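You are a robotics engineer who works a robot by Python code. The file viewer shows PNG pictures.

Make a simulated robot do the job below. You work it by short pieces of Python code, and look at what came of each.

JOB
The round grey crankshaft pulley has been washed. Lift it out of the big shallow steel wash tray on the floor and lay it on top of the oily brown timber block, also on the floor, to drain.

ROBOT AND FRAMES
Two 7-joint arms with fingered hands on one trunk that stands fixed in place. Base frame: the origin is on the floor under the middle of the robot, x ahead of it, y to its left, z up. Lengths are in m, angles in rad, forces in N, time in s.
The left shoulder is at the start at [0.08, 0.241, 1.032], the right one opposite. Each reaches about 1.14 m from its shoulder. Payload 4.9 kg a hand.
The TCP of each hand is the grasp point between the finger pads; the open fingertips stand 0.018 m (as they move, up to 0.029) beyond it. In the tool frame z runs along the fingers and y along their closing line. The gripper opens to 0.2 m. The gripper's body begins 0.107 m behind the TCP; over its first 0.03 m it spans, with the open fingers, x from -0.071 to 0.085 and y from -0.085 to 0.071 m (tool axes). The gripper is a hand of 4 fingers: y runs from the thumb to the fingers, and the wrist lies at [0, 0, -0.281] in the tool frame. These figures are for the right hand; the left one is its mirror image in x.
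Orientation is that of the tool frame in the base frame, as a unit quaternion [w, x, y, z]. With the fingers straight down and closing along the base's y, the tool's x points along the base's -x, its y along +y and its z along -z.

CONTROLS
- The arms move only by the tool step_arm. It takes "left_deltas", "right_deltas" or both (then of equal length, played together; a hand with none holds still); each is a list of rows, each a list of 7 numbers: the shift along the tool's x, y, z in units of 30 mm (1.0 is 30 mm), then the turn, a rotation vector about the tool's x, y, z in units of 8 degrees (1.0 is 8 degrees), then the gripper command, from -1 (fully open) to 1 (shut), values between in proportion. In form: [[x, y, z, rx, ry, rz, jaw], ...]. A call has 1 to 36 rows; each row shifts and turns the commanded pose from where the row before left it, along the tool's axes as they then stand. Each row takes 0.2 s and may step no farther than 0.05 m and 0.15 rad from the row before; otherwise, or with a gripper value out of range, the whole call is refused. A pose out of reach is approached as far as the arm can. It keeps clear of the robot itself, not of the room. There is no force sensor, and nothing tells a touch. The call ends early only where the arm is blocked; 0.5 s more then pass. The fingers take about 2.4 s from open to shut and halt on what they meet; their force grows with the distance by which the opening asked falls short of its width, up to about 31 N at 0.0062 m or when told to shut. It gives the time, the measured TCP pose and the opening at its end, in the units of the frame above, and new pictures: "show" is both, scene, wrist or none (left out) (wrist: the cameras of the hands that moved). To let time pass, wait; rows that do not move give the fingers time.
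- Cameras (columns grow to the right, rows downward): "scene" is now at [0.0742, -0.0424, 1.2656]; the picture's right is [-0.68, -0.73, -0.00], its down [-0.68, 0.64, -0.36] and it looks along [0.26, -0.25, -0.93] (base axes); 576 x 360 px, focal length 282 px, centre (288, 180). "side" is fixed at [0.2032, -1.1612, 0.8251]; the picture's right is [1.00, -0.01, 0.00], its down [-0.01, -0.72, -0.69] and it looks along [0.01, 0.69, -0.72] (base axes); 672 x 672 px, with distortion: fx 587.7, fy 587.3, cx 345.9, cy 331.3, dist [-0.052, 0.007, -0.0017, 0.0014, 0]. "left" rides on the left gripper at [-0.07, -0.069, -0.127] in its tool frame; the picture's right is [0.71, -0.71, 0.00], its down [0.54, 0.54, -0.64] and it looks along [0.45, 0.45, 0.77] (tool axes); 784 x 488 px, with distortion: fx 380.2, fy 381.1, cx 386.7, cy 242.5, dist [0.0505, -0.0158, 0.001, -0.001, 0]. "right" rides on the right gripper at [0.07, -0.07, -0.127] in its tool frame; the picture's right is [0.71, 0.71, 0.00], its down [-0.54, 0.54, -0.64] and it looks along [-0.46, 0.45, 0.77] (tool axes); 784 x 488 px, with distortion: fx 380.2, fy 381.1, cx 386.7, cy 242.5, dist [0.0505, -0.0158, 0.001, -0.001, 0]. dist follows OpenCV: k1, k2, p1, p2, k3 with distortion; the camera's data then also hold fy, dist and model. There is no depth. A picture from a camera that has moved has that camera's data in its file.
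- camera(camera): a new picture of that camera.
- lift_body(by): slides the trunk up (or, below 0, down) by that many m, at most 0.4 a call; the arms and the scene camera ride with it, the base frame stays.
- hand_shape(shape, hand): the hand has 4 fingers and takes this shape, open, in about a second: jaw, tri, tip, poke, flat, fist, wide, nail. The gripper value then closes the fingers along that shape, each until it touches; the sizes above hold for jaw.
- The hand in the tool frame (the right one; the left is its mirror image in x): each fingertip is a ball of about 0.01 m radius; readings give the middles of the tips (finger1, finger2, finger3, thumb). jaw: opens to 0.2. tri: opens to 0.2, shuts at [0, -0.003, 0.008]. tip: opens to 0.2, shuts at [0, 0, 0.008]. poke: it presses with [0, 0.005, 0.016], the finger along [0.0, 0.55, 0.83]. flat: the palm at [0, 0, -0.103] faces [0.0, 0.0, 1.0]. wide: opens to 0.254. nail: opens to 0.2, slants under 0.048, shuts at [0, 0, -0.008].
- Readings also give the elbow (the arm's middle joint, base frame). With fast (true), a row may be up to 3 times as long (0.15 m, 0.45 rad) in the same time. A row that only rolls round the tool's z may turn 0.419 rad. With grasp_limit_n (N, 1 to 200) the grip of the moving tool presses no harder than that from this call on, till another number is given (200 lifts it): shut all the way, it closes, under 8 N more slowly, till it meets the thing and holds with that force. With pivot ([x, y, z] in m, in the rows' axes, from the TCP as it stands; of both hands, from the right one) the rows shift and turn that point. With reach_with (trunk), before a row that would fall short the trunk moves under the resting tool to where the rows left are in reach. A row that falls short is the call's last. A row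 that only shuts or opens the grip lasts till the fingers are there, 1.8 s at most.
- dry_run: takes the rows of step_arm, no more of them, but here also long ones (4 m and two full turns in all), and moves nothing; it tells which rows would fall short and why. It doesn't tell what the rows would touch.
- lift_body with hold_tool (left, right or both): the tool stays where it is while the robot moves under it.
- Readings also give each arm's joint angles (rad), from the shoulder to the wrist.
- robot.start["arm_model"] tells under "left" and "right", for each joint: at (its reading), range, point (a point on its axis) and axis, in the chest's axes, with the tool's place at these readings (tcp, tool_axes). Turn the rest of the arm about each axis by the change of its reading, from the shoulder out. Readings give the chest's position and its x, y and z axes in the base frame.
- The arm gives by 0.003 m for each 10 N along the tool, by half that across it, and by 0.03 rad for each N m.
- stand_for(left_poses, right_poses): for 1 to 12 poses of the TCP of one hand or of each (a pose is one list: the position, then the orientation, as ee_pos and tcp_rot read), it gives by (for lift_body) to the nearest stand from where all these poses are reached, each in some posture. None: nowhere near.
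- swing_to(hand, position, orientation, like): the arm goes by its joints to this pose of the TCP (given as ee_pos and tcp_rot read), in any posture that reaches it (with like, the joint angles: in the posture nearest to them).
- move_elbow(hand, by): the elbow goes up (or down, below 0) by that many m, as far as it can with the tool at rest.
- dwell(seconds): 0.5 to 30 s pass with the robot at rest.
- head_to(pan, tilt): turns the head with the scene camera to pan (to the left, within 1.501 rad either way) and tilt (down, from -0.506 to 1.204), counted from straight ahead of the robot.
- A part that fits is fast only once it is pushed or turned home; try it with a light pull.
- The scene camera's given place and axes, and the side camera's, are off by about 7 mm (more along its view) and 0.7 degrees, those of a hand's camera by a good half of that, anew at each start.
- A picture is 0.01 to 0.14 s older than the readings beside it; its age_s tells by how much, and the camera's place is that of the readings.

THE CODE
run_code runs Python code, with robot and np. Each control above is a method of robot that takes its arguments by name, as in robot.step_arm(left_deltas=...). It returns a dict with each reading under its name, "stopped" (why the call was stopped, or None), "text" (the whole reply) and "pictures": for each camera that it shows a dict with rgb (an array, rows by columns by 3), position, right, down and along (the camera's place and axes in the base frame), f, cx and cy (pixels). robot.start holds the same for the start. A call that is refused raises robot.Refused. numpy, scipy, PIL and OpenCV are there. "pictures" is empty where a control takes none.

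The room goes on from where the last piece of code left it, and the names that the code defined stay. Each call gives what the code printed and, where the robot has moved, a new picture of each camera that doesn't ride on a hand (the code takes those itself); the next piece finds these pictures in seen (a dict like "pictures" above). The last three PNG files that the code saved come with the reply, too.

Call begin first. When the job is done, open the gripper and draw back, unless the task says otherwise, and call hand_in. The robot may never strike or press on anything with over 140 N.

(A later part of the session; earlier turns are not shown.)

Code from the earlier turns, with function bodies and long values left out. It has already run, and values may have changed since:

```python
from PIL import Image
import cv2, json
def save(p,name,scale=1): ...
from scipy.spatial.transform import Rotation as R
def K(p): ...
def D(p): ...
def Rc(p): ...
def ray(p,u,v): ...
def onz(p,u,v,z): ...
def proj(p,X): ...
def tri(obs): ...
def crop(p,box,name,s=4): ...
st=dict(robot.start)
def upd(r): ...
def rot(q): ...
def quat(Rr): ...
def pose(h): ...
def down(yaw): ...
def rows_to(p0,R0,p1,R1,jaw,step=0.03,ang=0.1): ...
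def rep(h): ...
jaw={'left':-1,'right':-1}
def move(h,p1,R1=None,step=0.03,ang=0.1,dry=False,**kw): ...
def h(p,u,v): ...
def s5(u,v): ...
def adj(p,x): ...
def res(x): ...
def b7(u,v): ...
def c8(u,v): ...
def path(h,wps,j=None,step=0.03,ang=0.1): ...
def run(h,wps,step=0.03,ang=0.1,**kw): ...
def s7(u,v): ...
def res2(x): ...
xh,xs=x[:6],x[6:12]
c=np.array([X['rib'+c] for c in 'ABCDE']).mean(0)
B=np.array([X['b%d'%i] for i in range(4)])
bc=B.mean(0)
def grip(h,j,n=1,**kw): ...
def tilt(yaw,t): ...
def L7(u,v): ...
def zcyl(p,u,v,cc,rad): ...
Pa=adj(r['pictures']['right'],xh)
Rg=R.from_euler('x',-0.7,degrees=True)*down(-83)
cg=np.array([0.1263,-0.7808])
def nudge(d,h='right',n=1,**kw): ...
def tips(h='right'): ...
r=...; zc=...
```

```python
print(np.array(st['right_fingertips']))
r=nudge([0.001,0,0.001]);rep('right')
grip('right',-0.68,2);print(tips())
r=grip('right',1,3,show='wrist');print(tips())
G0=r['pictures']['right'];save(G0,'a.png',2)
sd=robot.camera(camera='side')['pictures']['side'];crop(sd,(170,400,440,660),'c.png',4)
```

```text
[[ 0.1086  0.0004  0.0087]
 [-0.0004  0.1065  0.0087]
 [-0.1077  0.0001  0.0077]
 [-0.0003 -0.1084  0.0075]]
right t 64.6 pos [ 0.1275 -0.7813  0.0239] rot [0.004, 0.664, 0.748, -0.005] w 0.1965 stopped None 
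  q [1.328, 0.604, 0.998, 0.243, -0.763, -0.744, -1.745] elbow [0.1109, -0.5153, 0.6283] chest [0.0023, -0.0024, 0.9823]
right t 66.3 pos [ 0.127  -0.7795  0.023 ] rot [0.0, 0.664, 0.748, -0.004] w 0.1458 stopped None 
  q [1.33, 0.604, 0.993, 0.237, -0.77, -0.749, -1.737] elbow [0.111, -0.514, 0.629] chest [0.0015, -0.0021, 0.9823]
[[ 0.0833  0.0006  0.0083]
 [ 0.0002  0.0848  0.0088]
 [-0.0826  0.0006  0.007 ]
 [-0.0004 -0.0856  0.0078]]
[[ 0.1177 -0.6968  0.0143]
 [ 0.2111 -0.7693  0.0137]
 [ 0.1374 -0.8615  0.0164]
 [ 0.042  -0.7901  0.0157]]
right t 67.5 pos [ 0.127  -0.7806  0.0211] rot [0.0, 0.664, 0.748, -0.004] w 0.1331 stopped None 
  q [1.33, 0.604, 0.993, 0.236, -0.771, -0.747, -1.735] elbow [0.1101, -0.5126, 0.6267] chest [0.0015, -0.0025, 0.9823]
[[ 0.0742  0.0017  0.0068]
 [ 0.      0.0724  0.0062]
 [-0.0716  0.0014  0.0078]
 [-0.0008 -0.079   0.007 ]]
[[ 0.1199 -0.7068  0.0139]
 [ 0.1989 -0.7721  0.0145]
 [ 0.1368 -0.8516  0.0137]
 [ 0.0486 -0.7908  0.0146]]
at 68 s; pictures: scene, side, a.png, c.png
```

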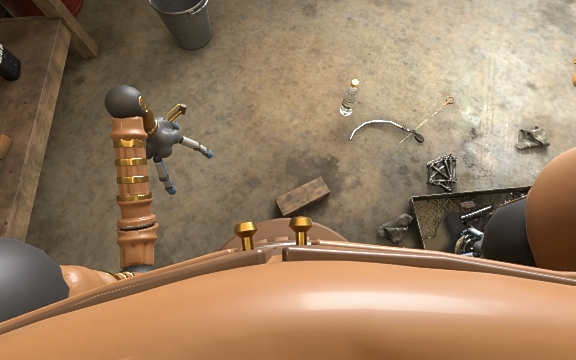

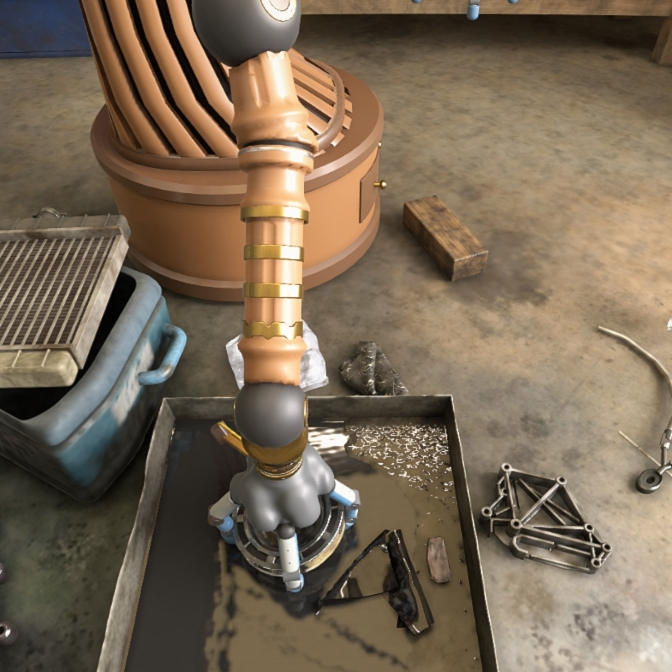

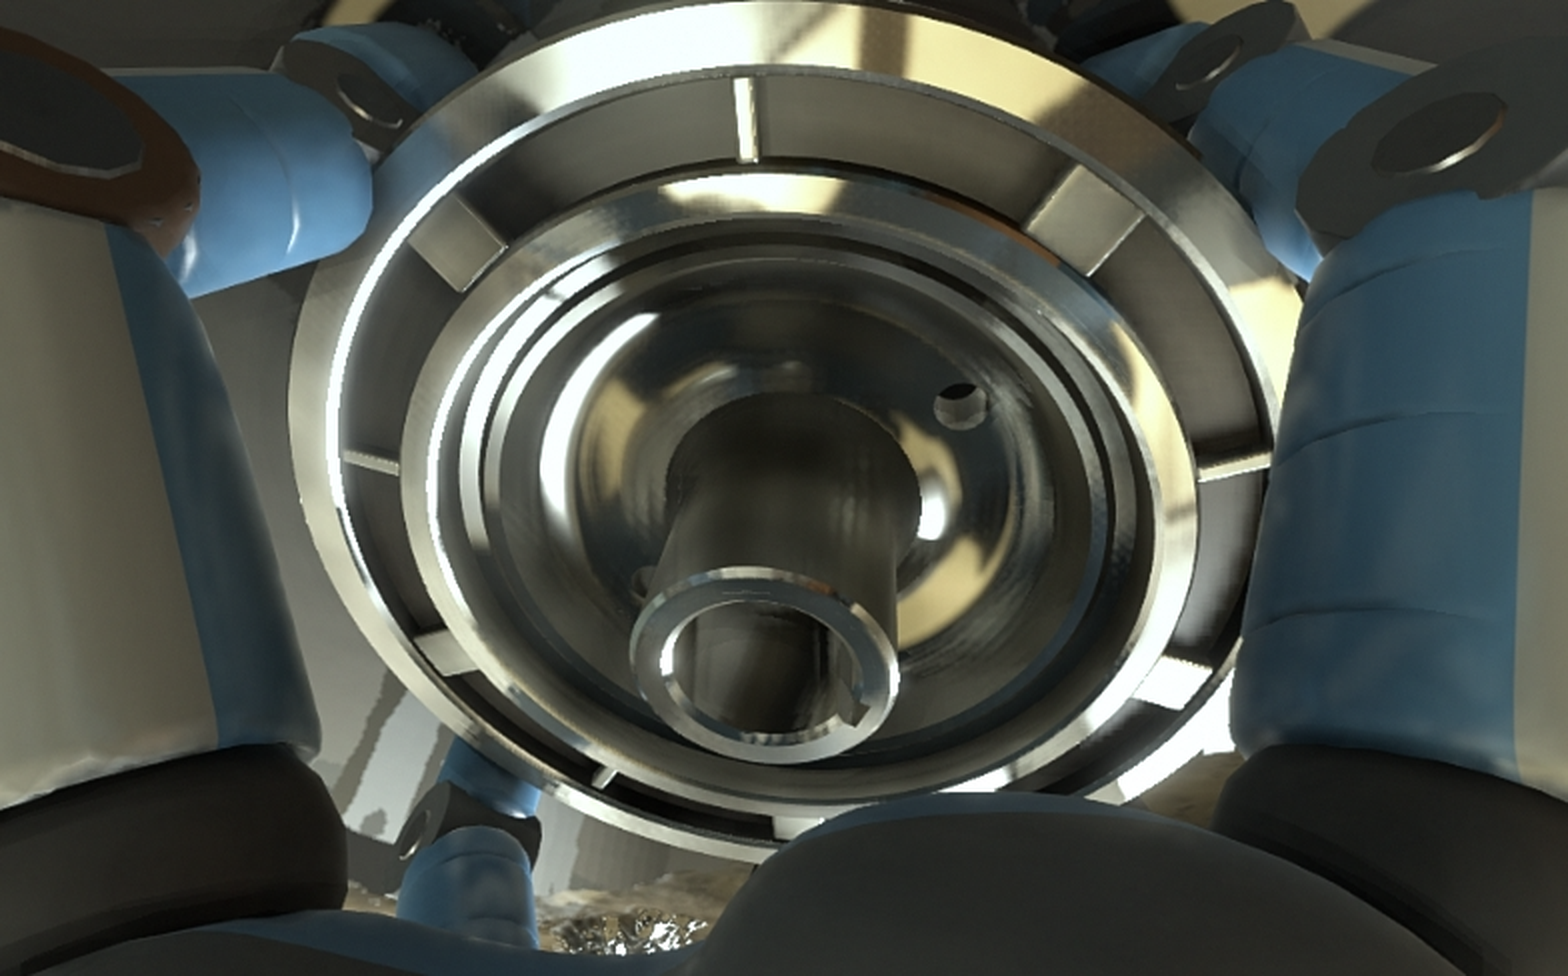

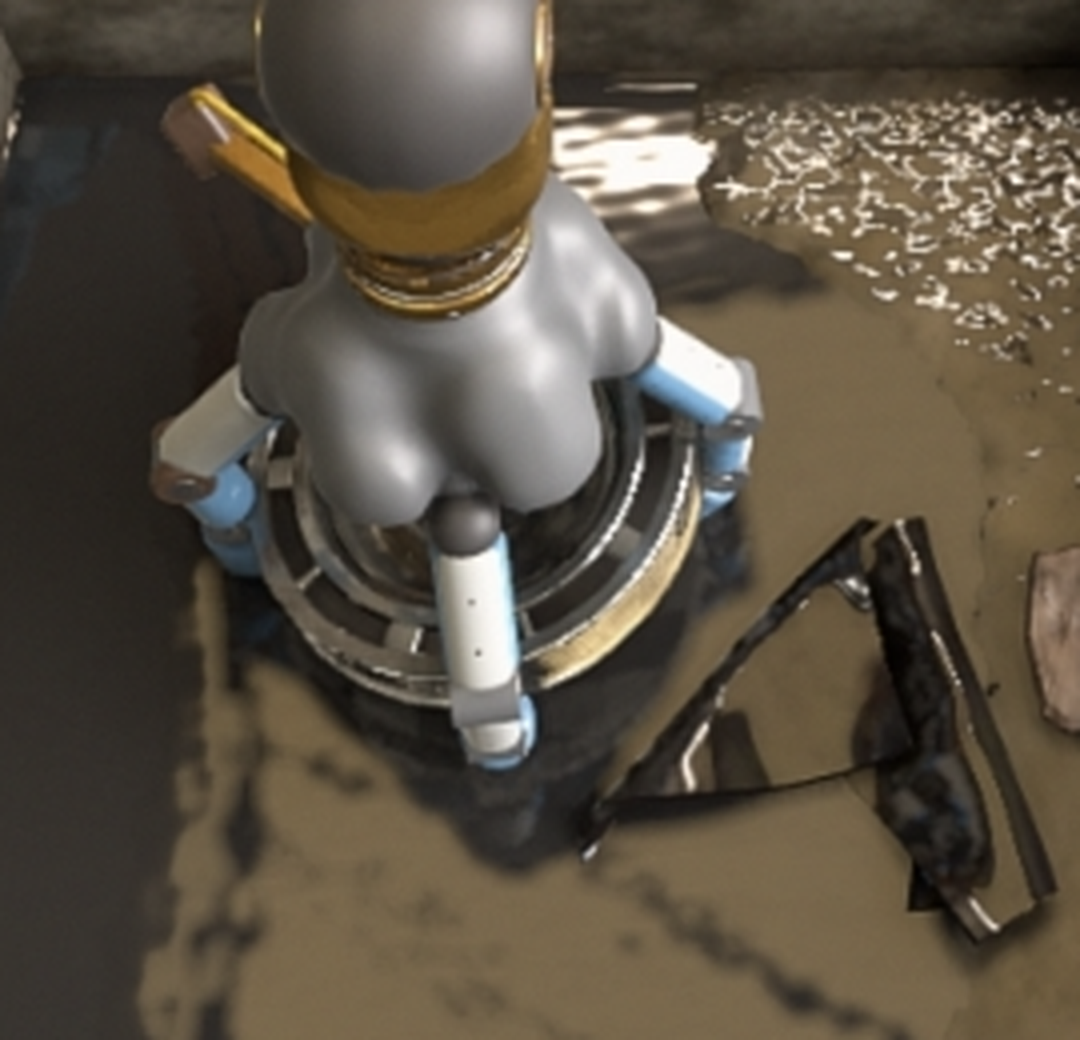

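```python
def fitp(p,pts,hub):
    q=adj(p,xh)
    M=np.array([[0.0674*np.cos(-np.radians(36*k)),0.0674*np.sin(-np.radians(36*k)),0] for k in pts]+[[0,0,0.021]])
    U=np.array(list(pts.values())+[hub],float)/2-.25
    ok,rv,tv=cv2.solvePnP(M,U,K(q),D(q),flags=cv2.SOLVEPNP_SQPNP)
    rv,tv=cv2.solvePnPRefineLM(M,U,K(q),D(q),rv,tv)
    Rw=Rc(q)@cv2.Rodrigues(rv)[0];tw=Rc(q)@tv[:,0]+q['position']
    e=proj(q,M@Rw.T+tw)-U
    print('centre',tw,'axis',Rw[:,2],'tilt',np.degrees(np.arccos(Rw[2,2])).round(1),'rms',np.sqrt((e**2).mean()).round(2))
    return tw,Rw
tw,Rw=fitp(G0,{0:(745,120),1:(1085,221),2:(1235,468),3:(1175,683),6:(605,774),7:(447,653),8:(371,463),9:(458,243)},(766,665))
pG,RG=pose('right');print('in hand',RG.inv().apply(tw-pG))
r=nudge([0,0,0.024],n=8,show='wrist');rep('right');print(np.array(st['right_fingertips']))
G1=r['pictures']['right'];save(G1,'a.png',2)
sd=robot.camera(camera='side')['pictures']['side'];crop(sd,(170,400,440,660),'c.png',4)
```

```text
centre [ 0.1268 -0.7777  0.062 ] axis [-0.1668 -0.0034  0.986 ] tilt 9.6 rms 0.75
in hand [ 0.0027 -0.0001 -0.0409]
right t 69.6 pos [ 0.1266 -0.7809  0.0471] rot [0.003, 0.664, 0.748, -0.005] w 0.1326 stopped None 
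  q [1.049, 0.503, 1.105, 0.634, -0.552, -0.937, -1.874] elbow [0.164, -0.4594, 0.5997] chest [0.003, -0.004, 0.9816]
[[ 0.0732  0.0024  0.0075]
 [ 0.0001  0.0718  0.0052]
 [-0.0716  0.0014  0.0078]
 [-0.0008 -0.079   0.007 ]]
at 70 s; pictures: scene, side, a.png, c.png
```

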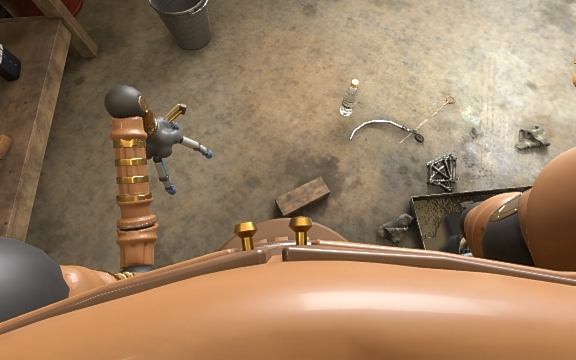

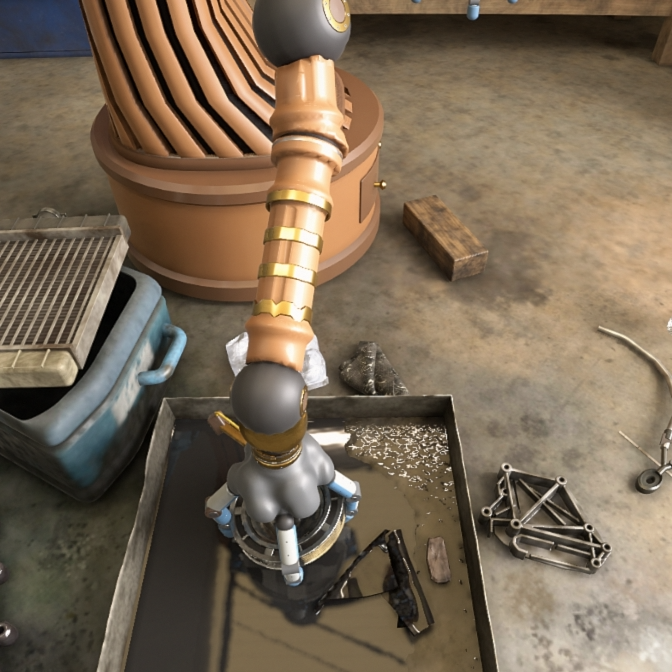

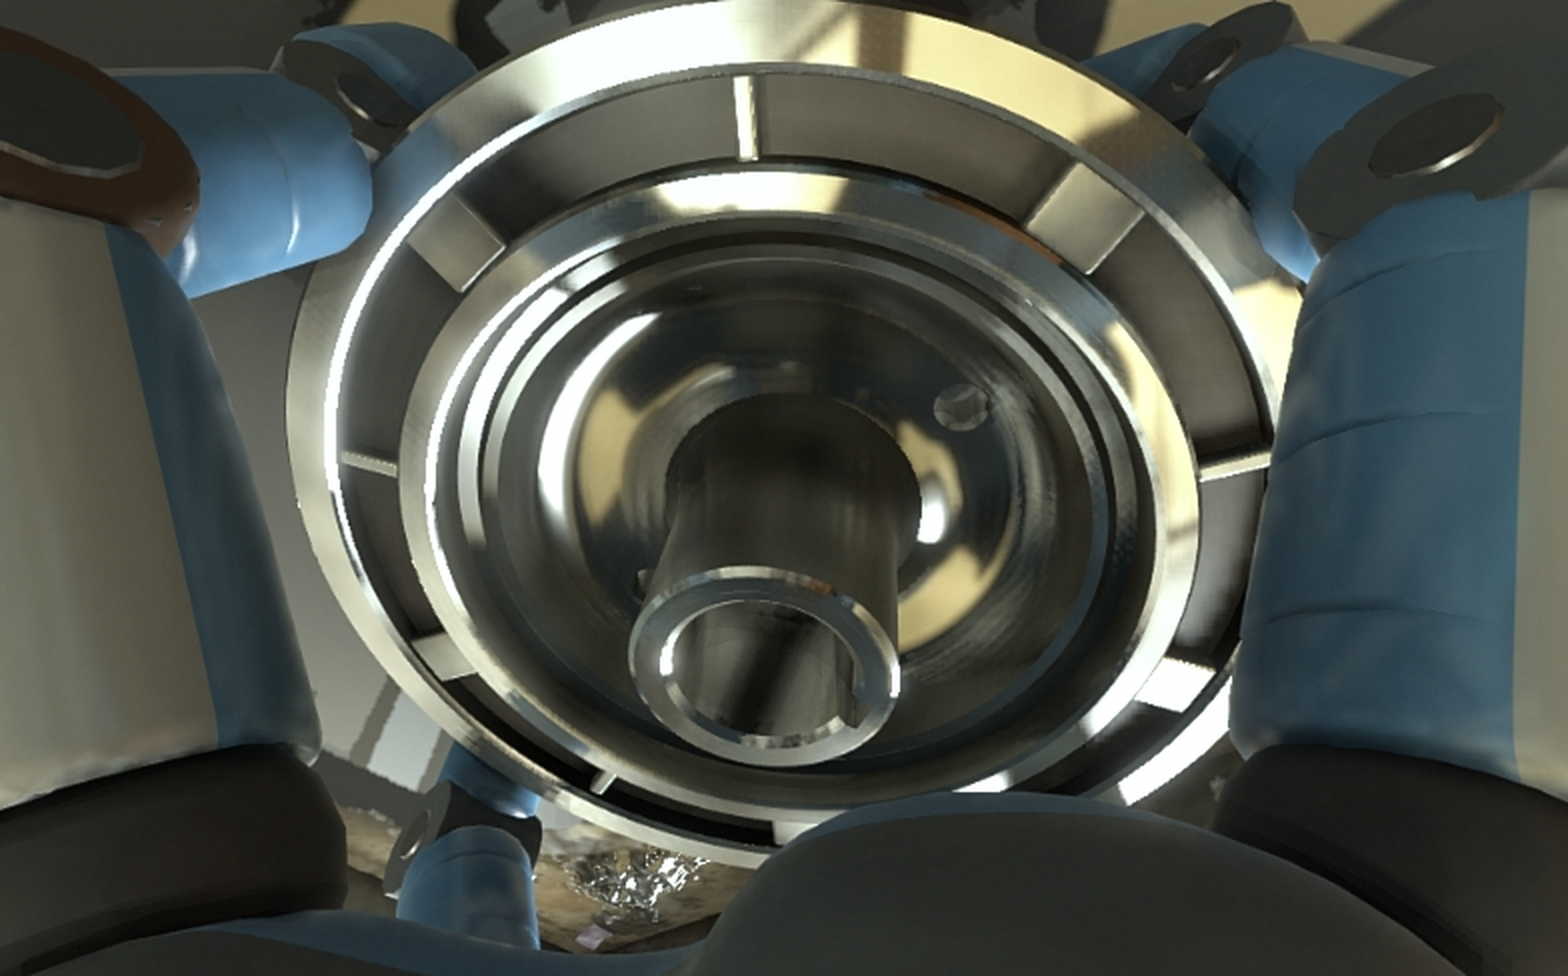

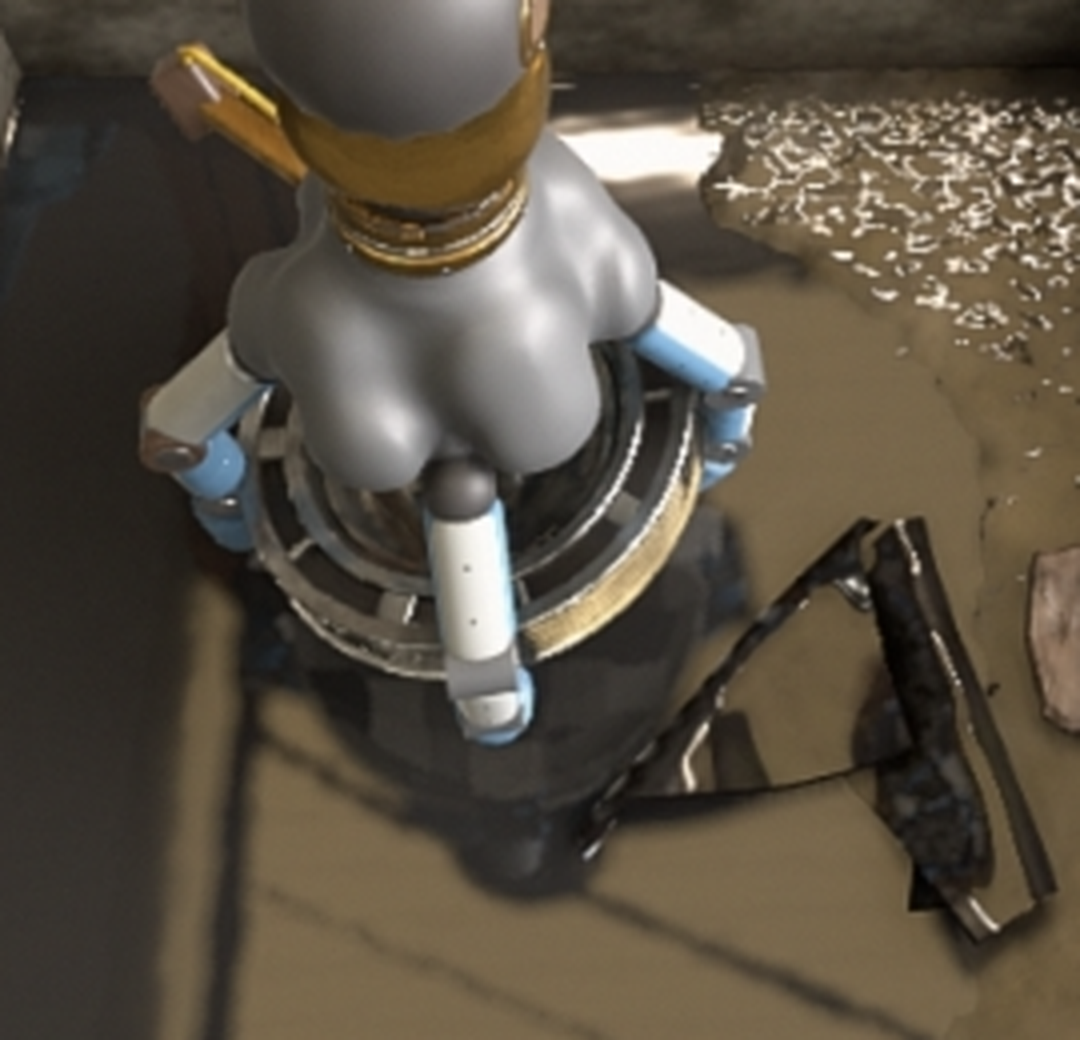

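```python
r=move('right',[0.127,-0.775,0.16],down(-83),step=0.01)
r=upd(robot.dwell(seconds=3));print(np.array(st['right_fingertips']))
G2=robot.camera(camera='right')['pictures']['right'];save(G2,'a.png',1)
def tiltL(az,t):
    a=np.radians(az);axis=np.array([np.sin(a),-np.cos(a),0])
    return R.from_rotvec(axis*np.radians(t))*down(az-135)
RL=tiltL(-100,25);print(RL.apply([0,0,1]),RL.apply([-0.07,-0.069,-0.127]),RL.apply([0.45,0.45,0.77]))
rowsL=path('left',[([0.50,0.33,0.33],down(-120)),([0.50,0.30,0.25],down(-235)),([0.50,0.26,0.13],RL)],ang=0.145)
print(len(rowsL),robot.dry_run(left_deltas=rowsL)['text'])
```

```text
right t 72.6 pos [ 0.1268 -0.7746  0.1606] rot [0.003, 0.66, 0.751, -0.002] w 0.1298 stopped None 
  q [0.698, 0.361, 1.166, 1.197, -0.333, -1.351, -1.895] elbow [0.1883, -0.3828, 0.5705] chest [0.0031, -0.0037, 0.9816]
[[ 0.0728  0.0013  0.0066]
 [ 0.0001  0.0691  0.0041]
 [-0.0718  0.0019  0.0071]
 [ 0.0005 -0.0781  0.0072]]
[-0.0734 -0.4162 -0.9063] [0.0241 0.1407 0.0736] [-0.1567 -0.8885 -0.4289]
34 every row is in reach
left fingertips at the last pose, as now bent (base frame): [[0.434, 0.339, 0.09], [0.41, 0.201, 0.156], [0.563, 0.174, 0.156], [0.587, 0.312, 0.09]]
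at 76 s; pictures: scene, side, a.png
```

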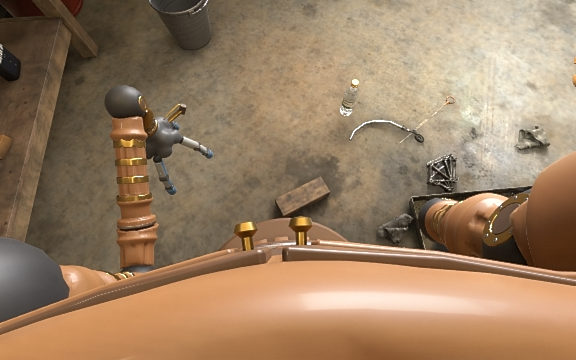

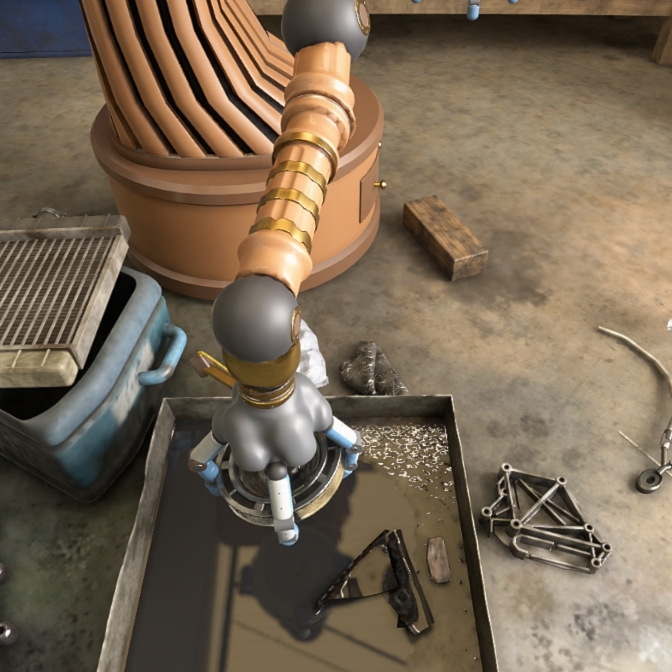

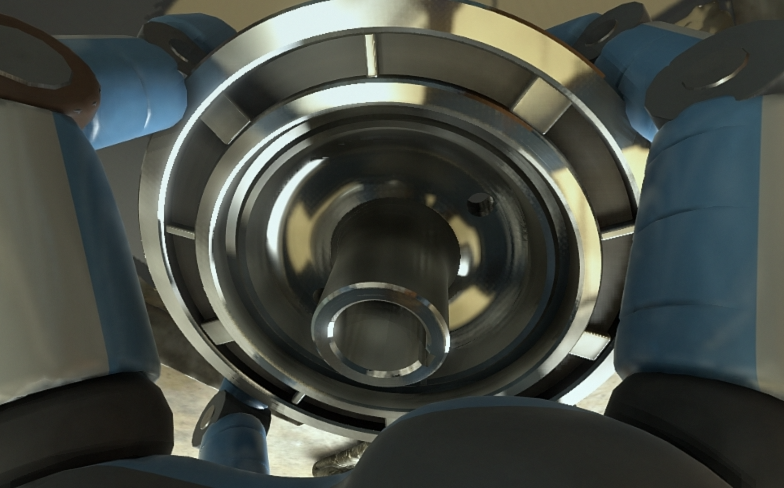

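```python
r=run('right',[([0.40,-0.52,0.17],down(-98))],step=0.02);print(np.array(st['right_fingertips']))
r=run('right',[([bc[0]+0.004,bc[1]-0.008,0.15],down(-112.6))],step=0.02,show='wrist');print(np.array(st['right_fingertips']))
G3=r['pictures']['right'];save(G3,'a.png',2)
rowsL=path('left',[([0.50,0.33,0.33],down(-120)),([0.50,0.30,0.25],down(-235)),([0.50,0.26,0.13],RL)],ang=0.145)
r=upd(robot.step_arm(left_deltas=rowsL,show='wrist'));rep('left')
W1=r['pictures']['left'];Image.fromarray(W1['rgb'][::-1,::-1].copy()).resize((1568,976),Image.LANCZOS).save('b.png')
```

```text
right t 80.6 pos [ 0.4011 -0.5209  0.1719] rot [-0.002, 0.754, 0.657, 0.001] w 0.1296 stopped None 
  q [-0.195, -0.079, 0.843, 1.531, 0.063, -1.478, -0.517] elbow [0.0773, -0.2715, 0.5355] chest [0.0031, -0.0014, 0.9823]
[[ 0.0728  0.0013  0.0066]
 [ 0.0002  0.0682  0.0037]
 [-0.0704  0.0025  0.007 ]
 [ 0.0005 -0.0781  0.0072]]
right t 85.3 pos [ 0.4414 -0.1147  0.1496] rot [-0.001, 0.832, 0.555, 0.0] w 0.1296 stopped None 
  q [-0.457, -0.143, 0.103, 1.566, 0.016, -1.419, 0.747] elbow [0.0628, -0.2553, 0.5323] chest [0.0036, 0.001, 0.9808]
[[ 0.0728  0.0013  0.0066]
 [ 0.0002  0.0682  0.0037]
 [-0.0704  0.0025  0.007 ]
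 [ 0.0005 -0.0781  0.0072]]
left t 93.2 pos [0.4981 0.2596 0.1331] rot [0.205, 0.867, -0.45, 0.064] w 0.2 stopped None 
  q [-1.751, -0.49, 1.344, 1.234, 0.991, -1.189, -2.498] elbow [0.1557, 0.4336, 0.5856] chest [0.0038, 0.0004, 0.9821]
at 93 s; pictures: scene, side, a.png, b.png
```

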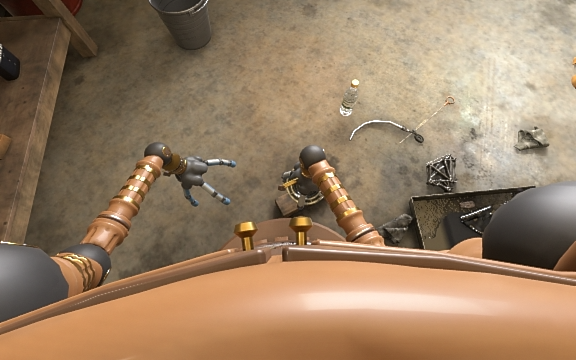

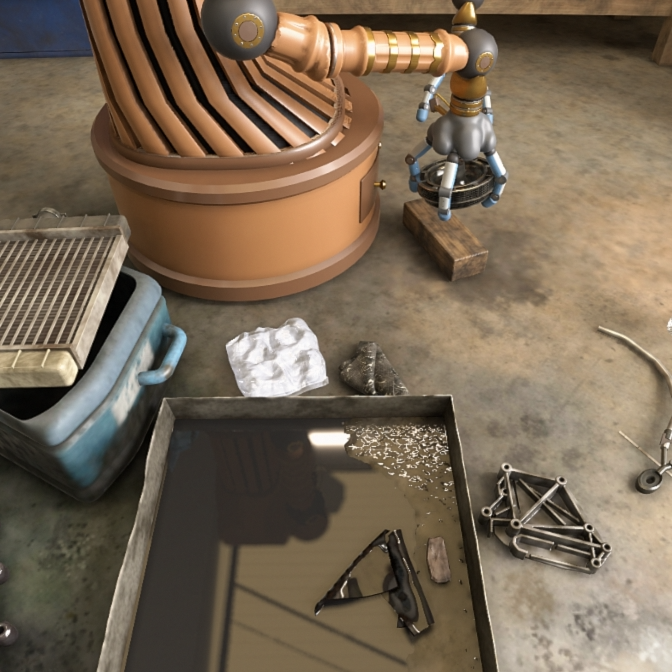

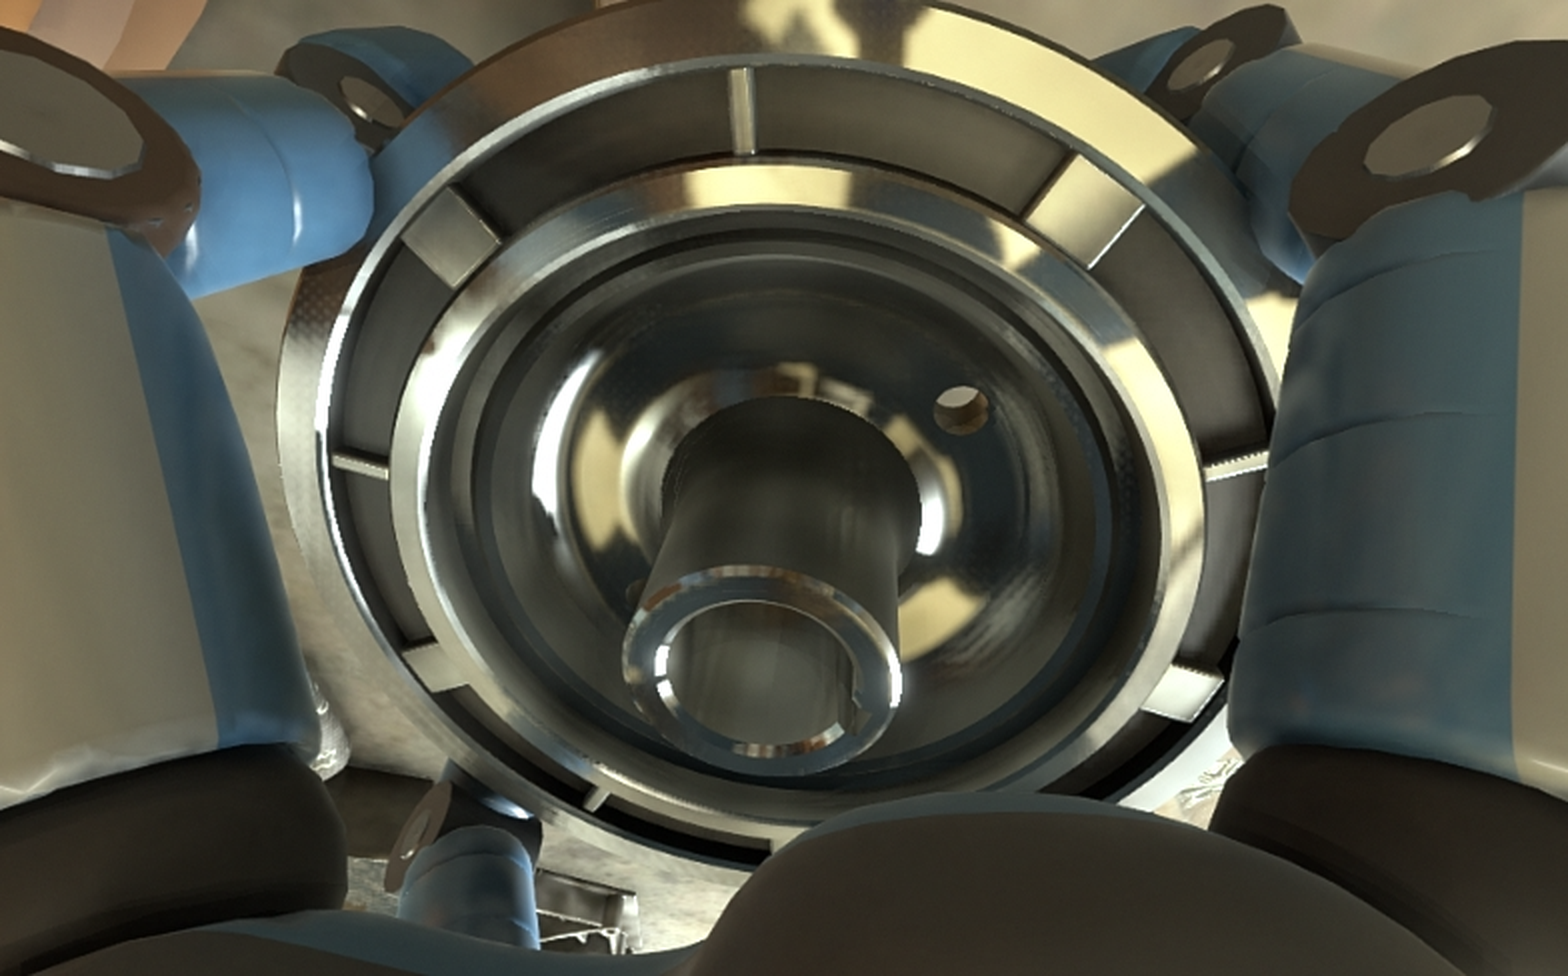

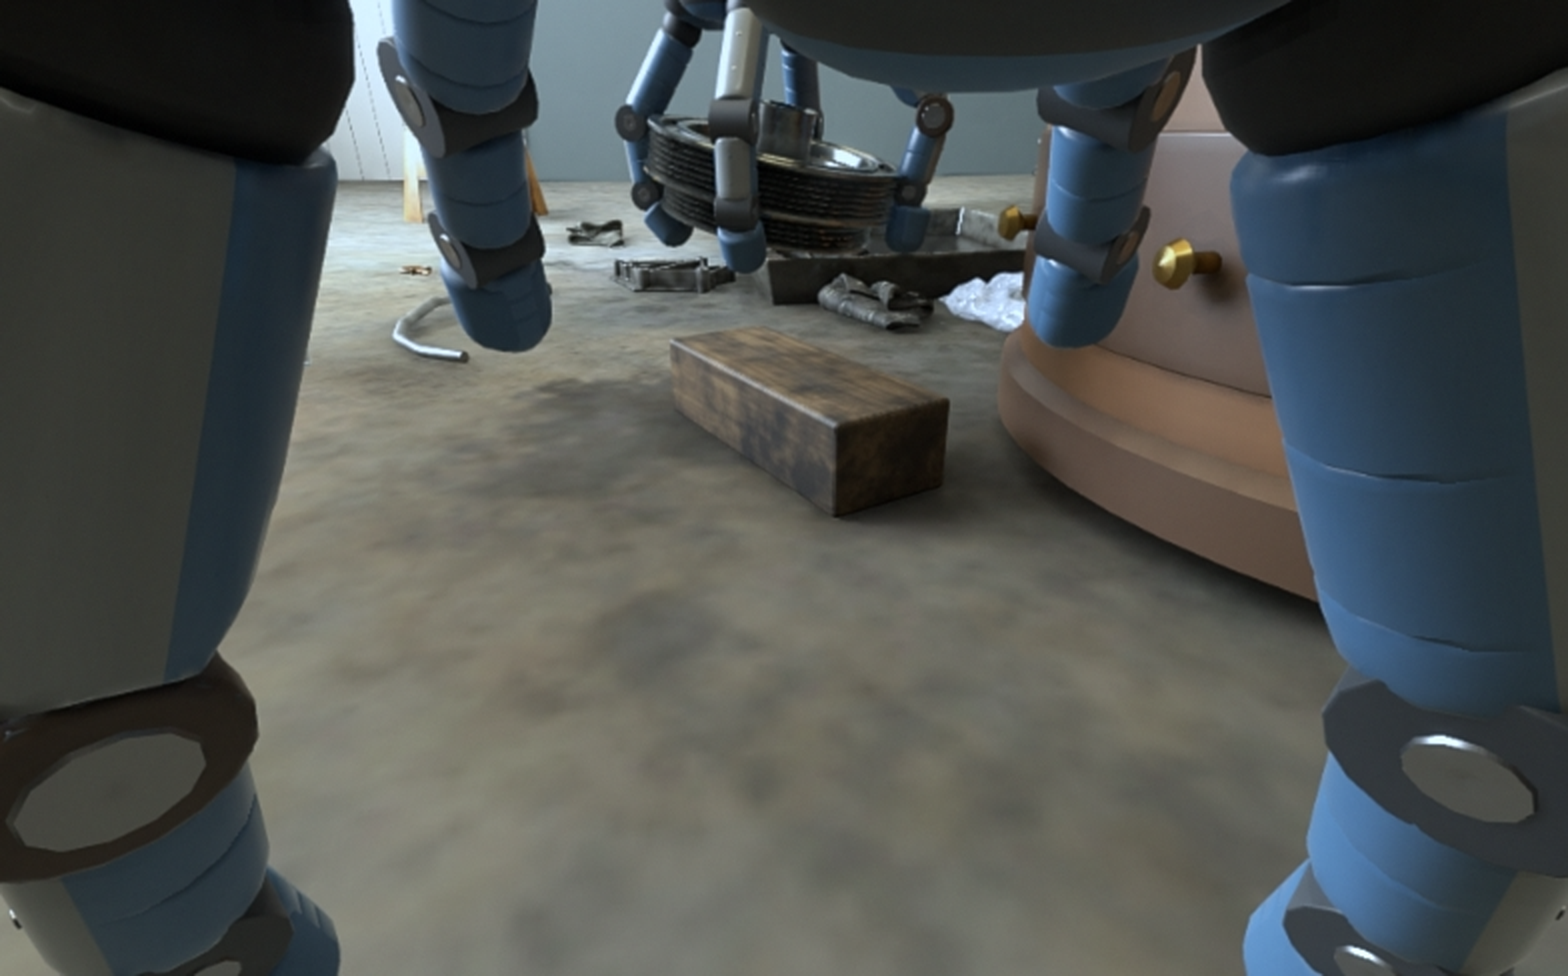

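```python
tw,Rw=fitp(G3,{0:(742,111),1:(1086,212),2:(1237,467),3:(1183,694),6:(597,799),7:(437,668),8:(361,465),9:(451,237)},(762,670))
pG,RG=pose('right');tin=RG.inv().apply(tw-pG);ain=RG.inv().apply(Rw[:,2]);print('in hand',tin,ain)
def circ(cen,axis,rad,n=90):
    a=np.cross(axis,[1,0,0]);a/=np.linalg.norm(a);b=np.cross(axis,a);t=np.linspace(0,2*np.pi,n)
    return cen+rad*(np.outer(np.cos(t),a)+np.outer(np.sin(t),b))
def viewL(name,over=None,box=(270,230,520,470),s=5,p=None):
    p=p or robot.camera(camera='left')['pictures']['left']
    a=np.array(Image.fromarray(p['rgb']).crop(box).resize(((box[2]-box[0])*s,(box[3]-box[1])*s),Image.BICUBIC)).astype(float)
    a=(255*np.clip(a/200,0,1)**0.6).astype(np.uint8)
    for pts in over or []:
        for u,v in proj(p,pts):cv2.circle(a,(int((u-box[0]+.5)*s),int((v-box[1]+.5)*s)),1,(255,0,0),-1)
    Image.fromarray(a[::-1,::-1].copy()).save(name);return p
ax=Rw[:,2]
viewL('a.png',[circ(tw,ax,0.08),circ(tw-0.025*ax,ax,0.08),circ(tw-0.044*ax,ax,0.065),B],p=W1)
Rp=down(-112.6)
r=move('right',[bc[0],bc[1],0.088],Rp,step=0.01)
viewL('b.png')
```

```text
centre [ 0.4404 -0.1142  0.1914] axis [-0.1705  0.1216  0.9779] tilt 12.1 rms 0.81
in hand [ 0.0006 -0.0014 -0.0417] [ 0.0495 -0.2046 -0.9776]
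right t 95.2 pos [ 0.4331 -0.1088  0.0883] rot [0.004, 0.835, 0.551, 0.0] w 0.1295 stopped None 
  q [-0.461, -0.105, 0.084, 1.37, 0.0, -1.262, 0.78] elbow [0.0762, -0.249, 0.533] chest [0.0038, 0.0005, 0.9821]
at 95 s; pictures: scene, side, a.png, b.png
```

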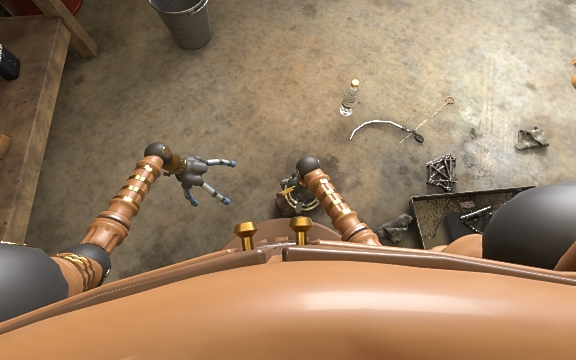

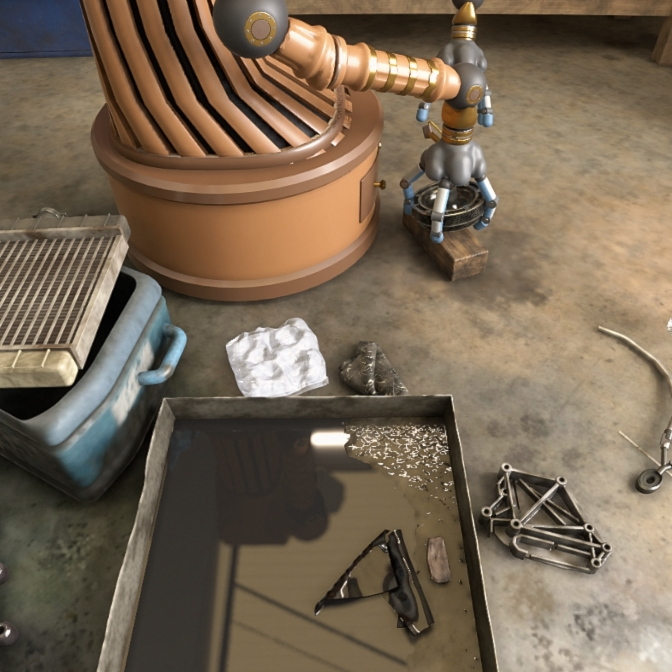

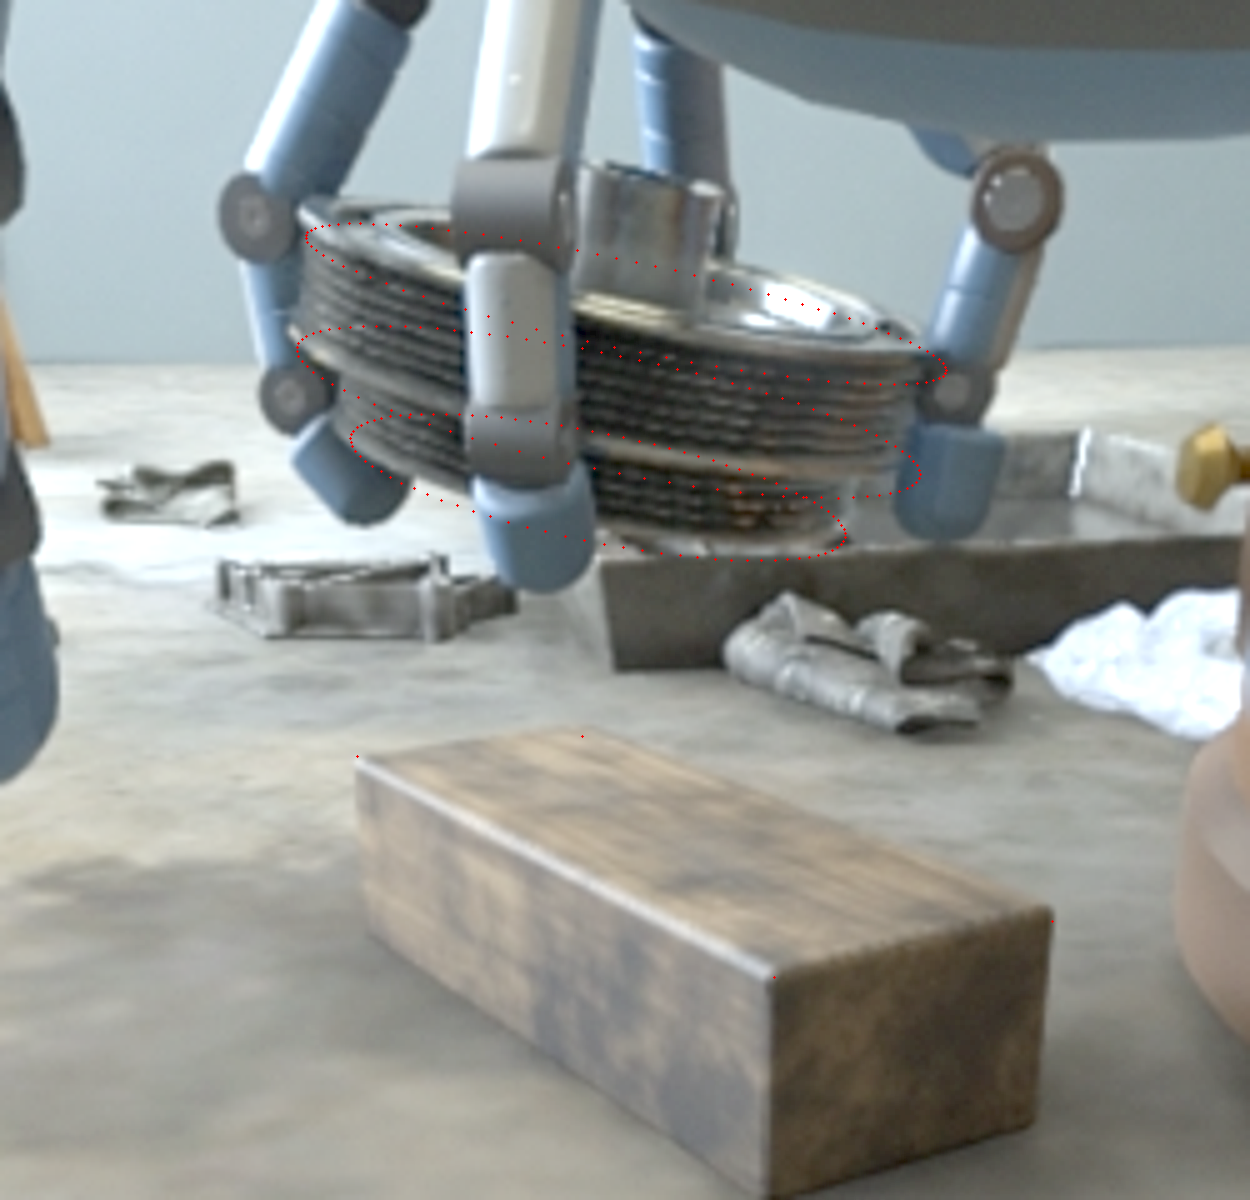

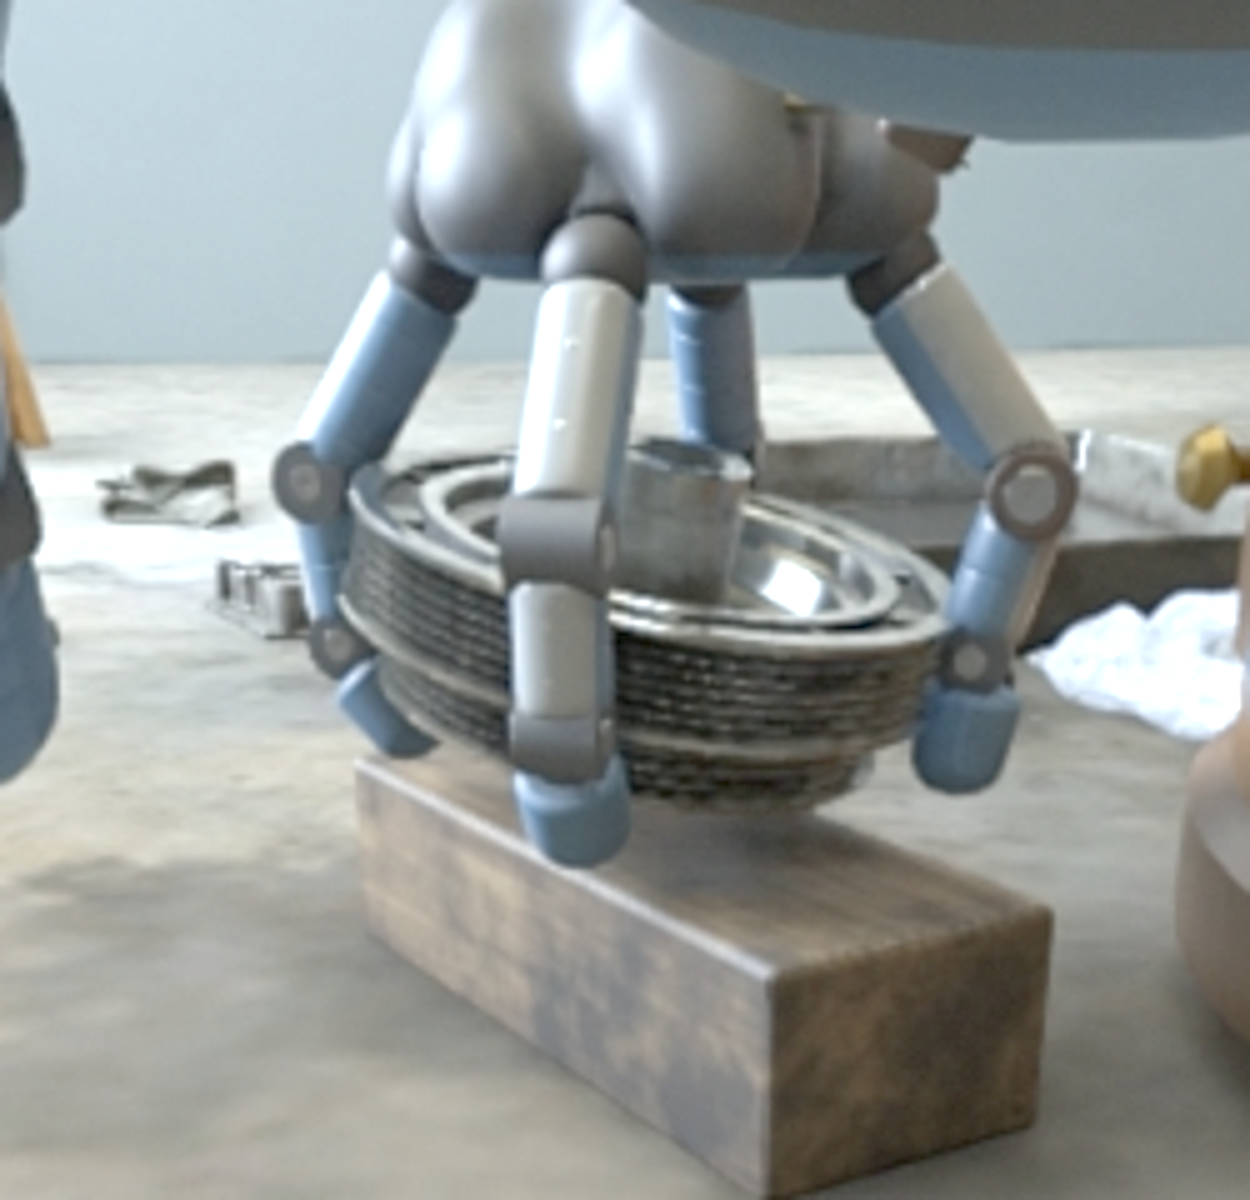

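```python
r=move('right',[0.4345,-0.112,0.078],Rp,step=0.004)
for i in range(2):
    r=nudge([0,0,-0.002]);print(pose('right')[0],tips()[:,2],st['right_gripper_width'])
viewL('a.png')
r=grip('right',-0.36,2)
viewL('b.png')
```

```text
right t 96.0 pos [ 0.4345 -0.1125  0.0777] rot [-0.002, 0.832, 0.555, -0.001] w 0.1295 stopped None 
  q [-0.452, -0.093, 0.094, 1.332, 0.01, -1.239, 0.749] elbow [0.0832, -0.2438, 0.534] chest [0.0039, 0.0005, 0.9821]
[ 0.4372 -0.1121  0.0763] [0.0697 0.0724 0.0693 0.0693] 0.1295
[ 0.4362 -0.112   0.074 ] [0.0675 0.0702 0.0669 0.0669] 0.1294
right t 98.7 pos [ 0.4352 -0.1113  0.0713] rot [-0.007, 0.83, 0.558, -0.004] w 0.1397 stopped None 
  q [-0.449, -0.077, 0.096, 1.297, 0.017, -1.227, 0.735] elbow [0.0889, -0.2423, 0.5351] chest [0.0033, 0.0006, 0.9822]
[[ 0.0805  0.0005  0.0075]
 [ 0.      0.0782  0.0069]
 [-0.077   0.0016  0.0077]
 [-0.0006 -0.0835  0.0078]]
at 99 s; pictures: scene, side, a.png, b.png
```

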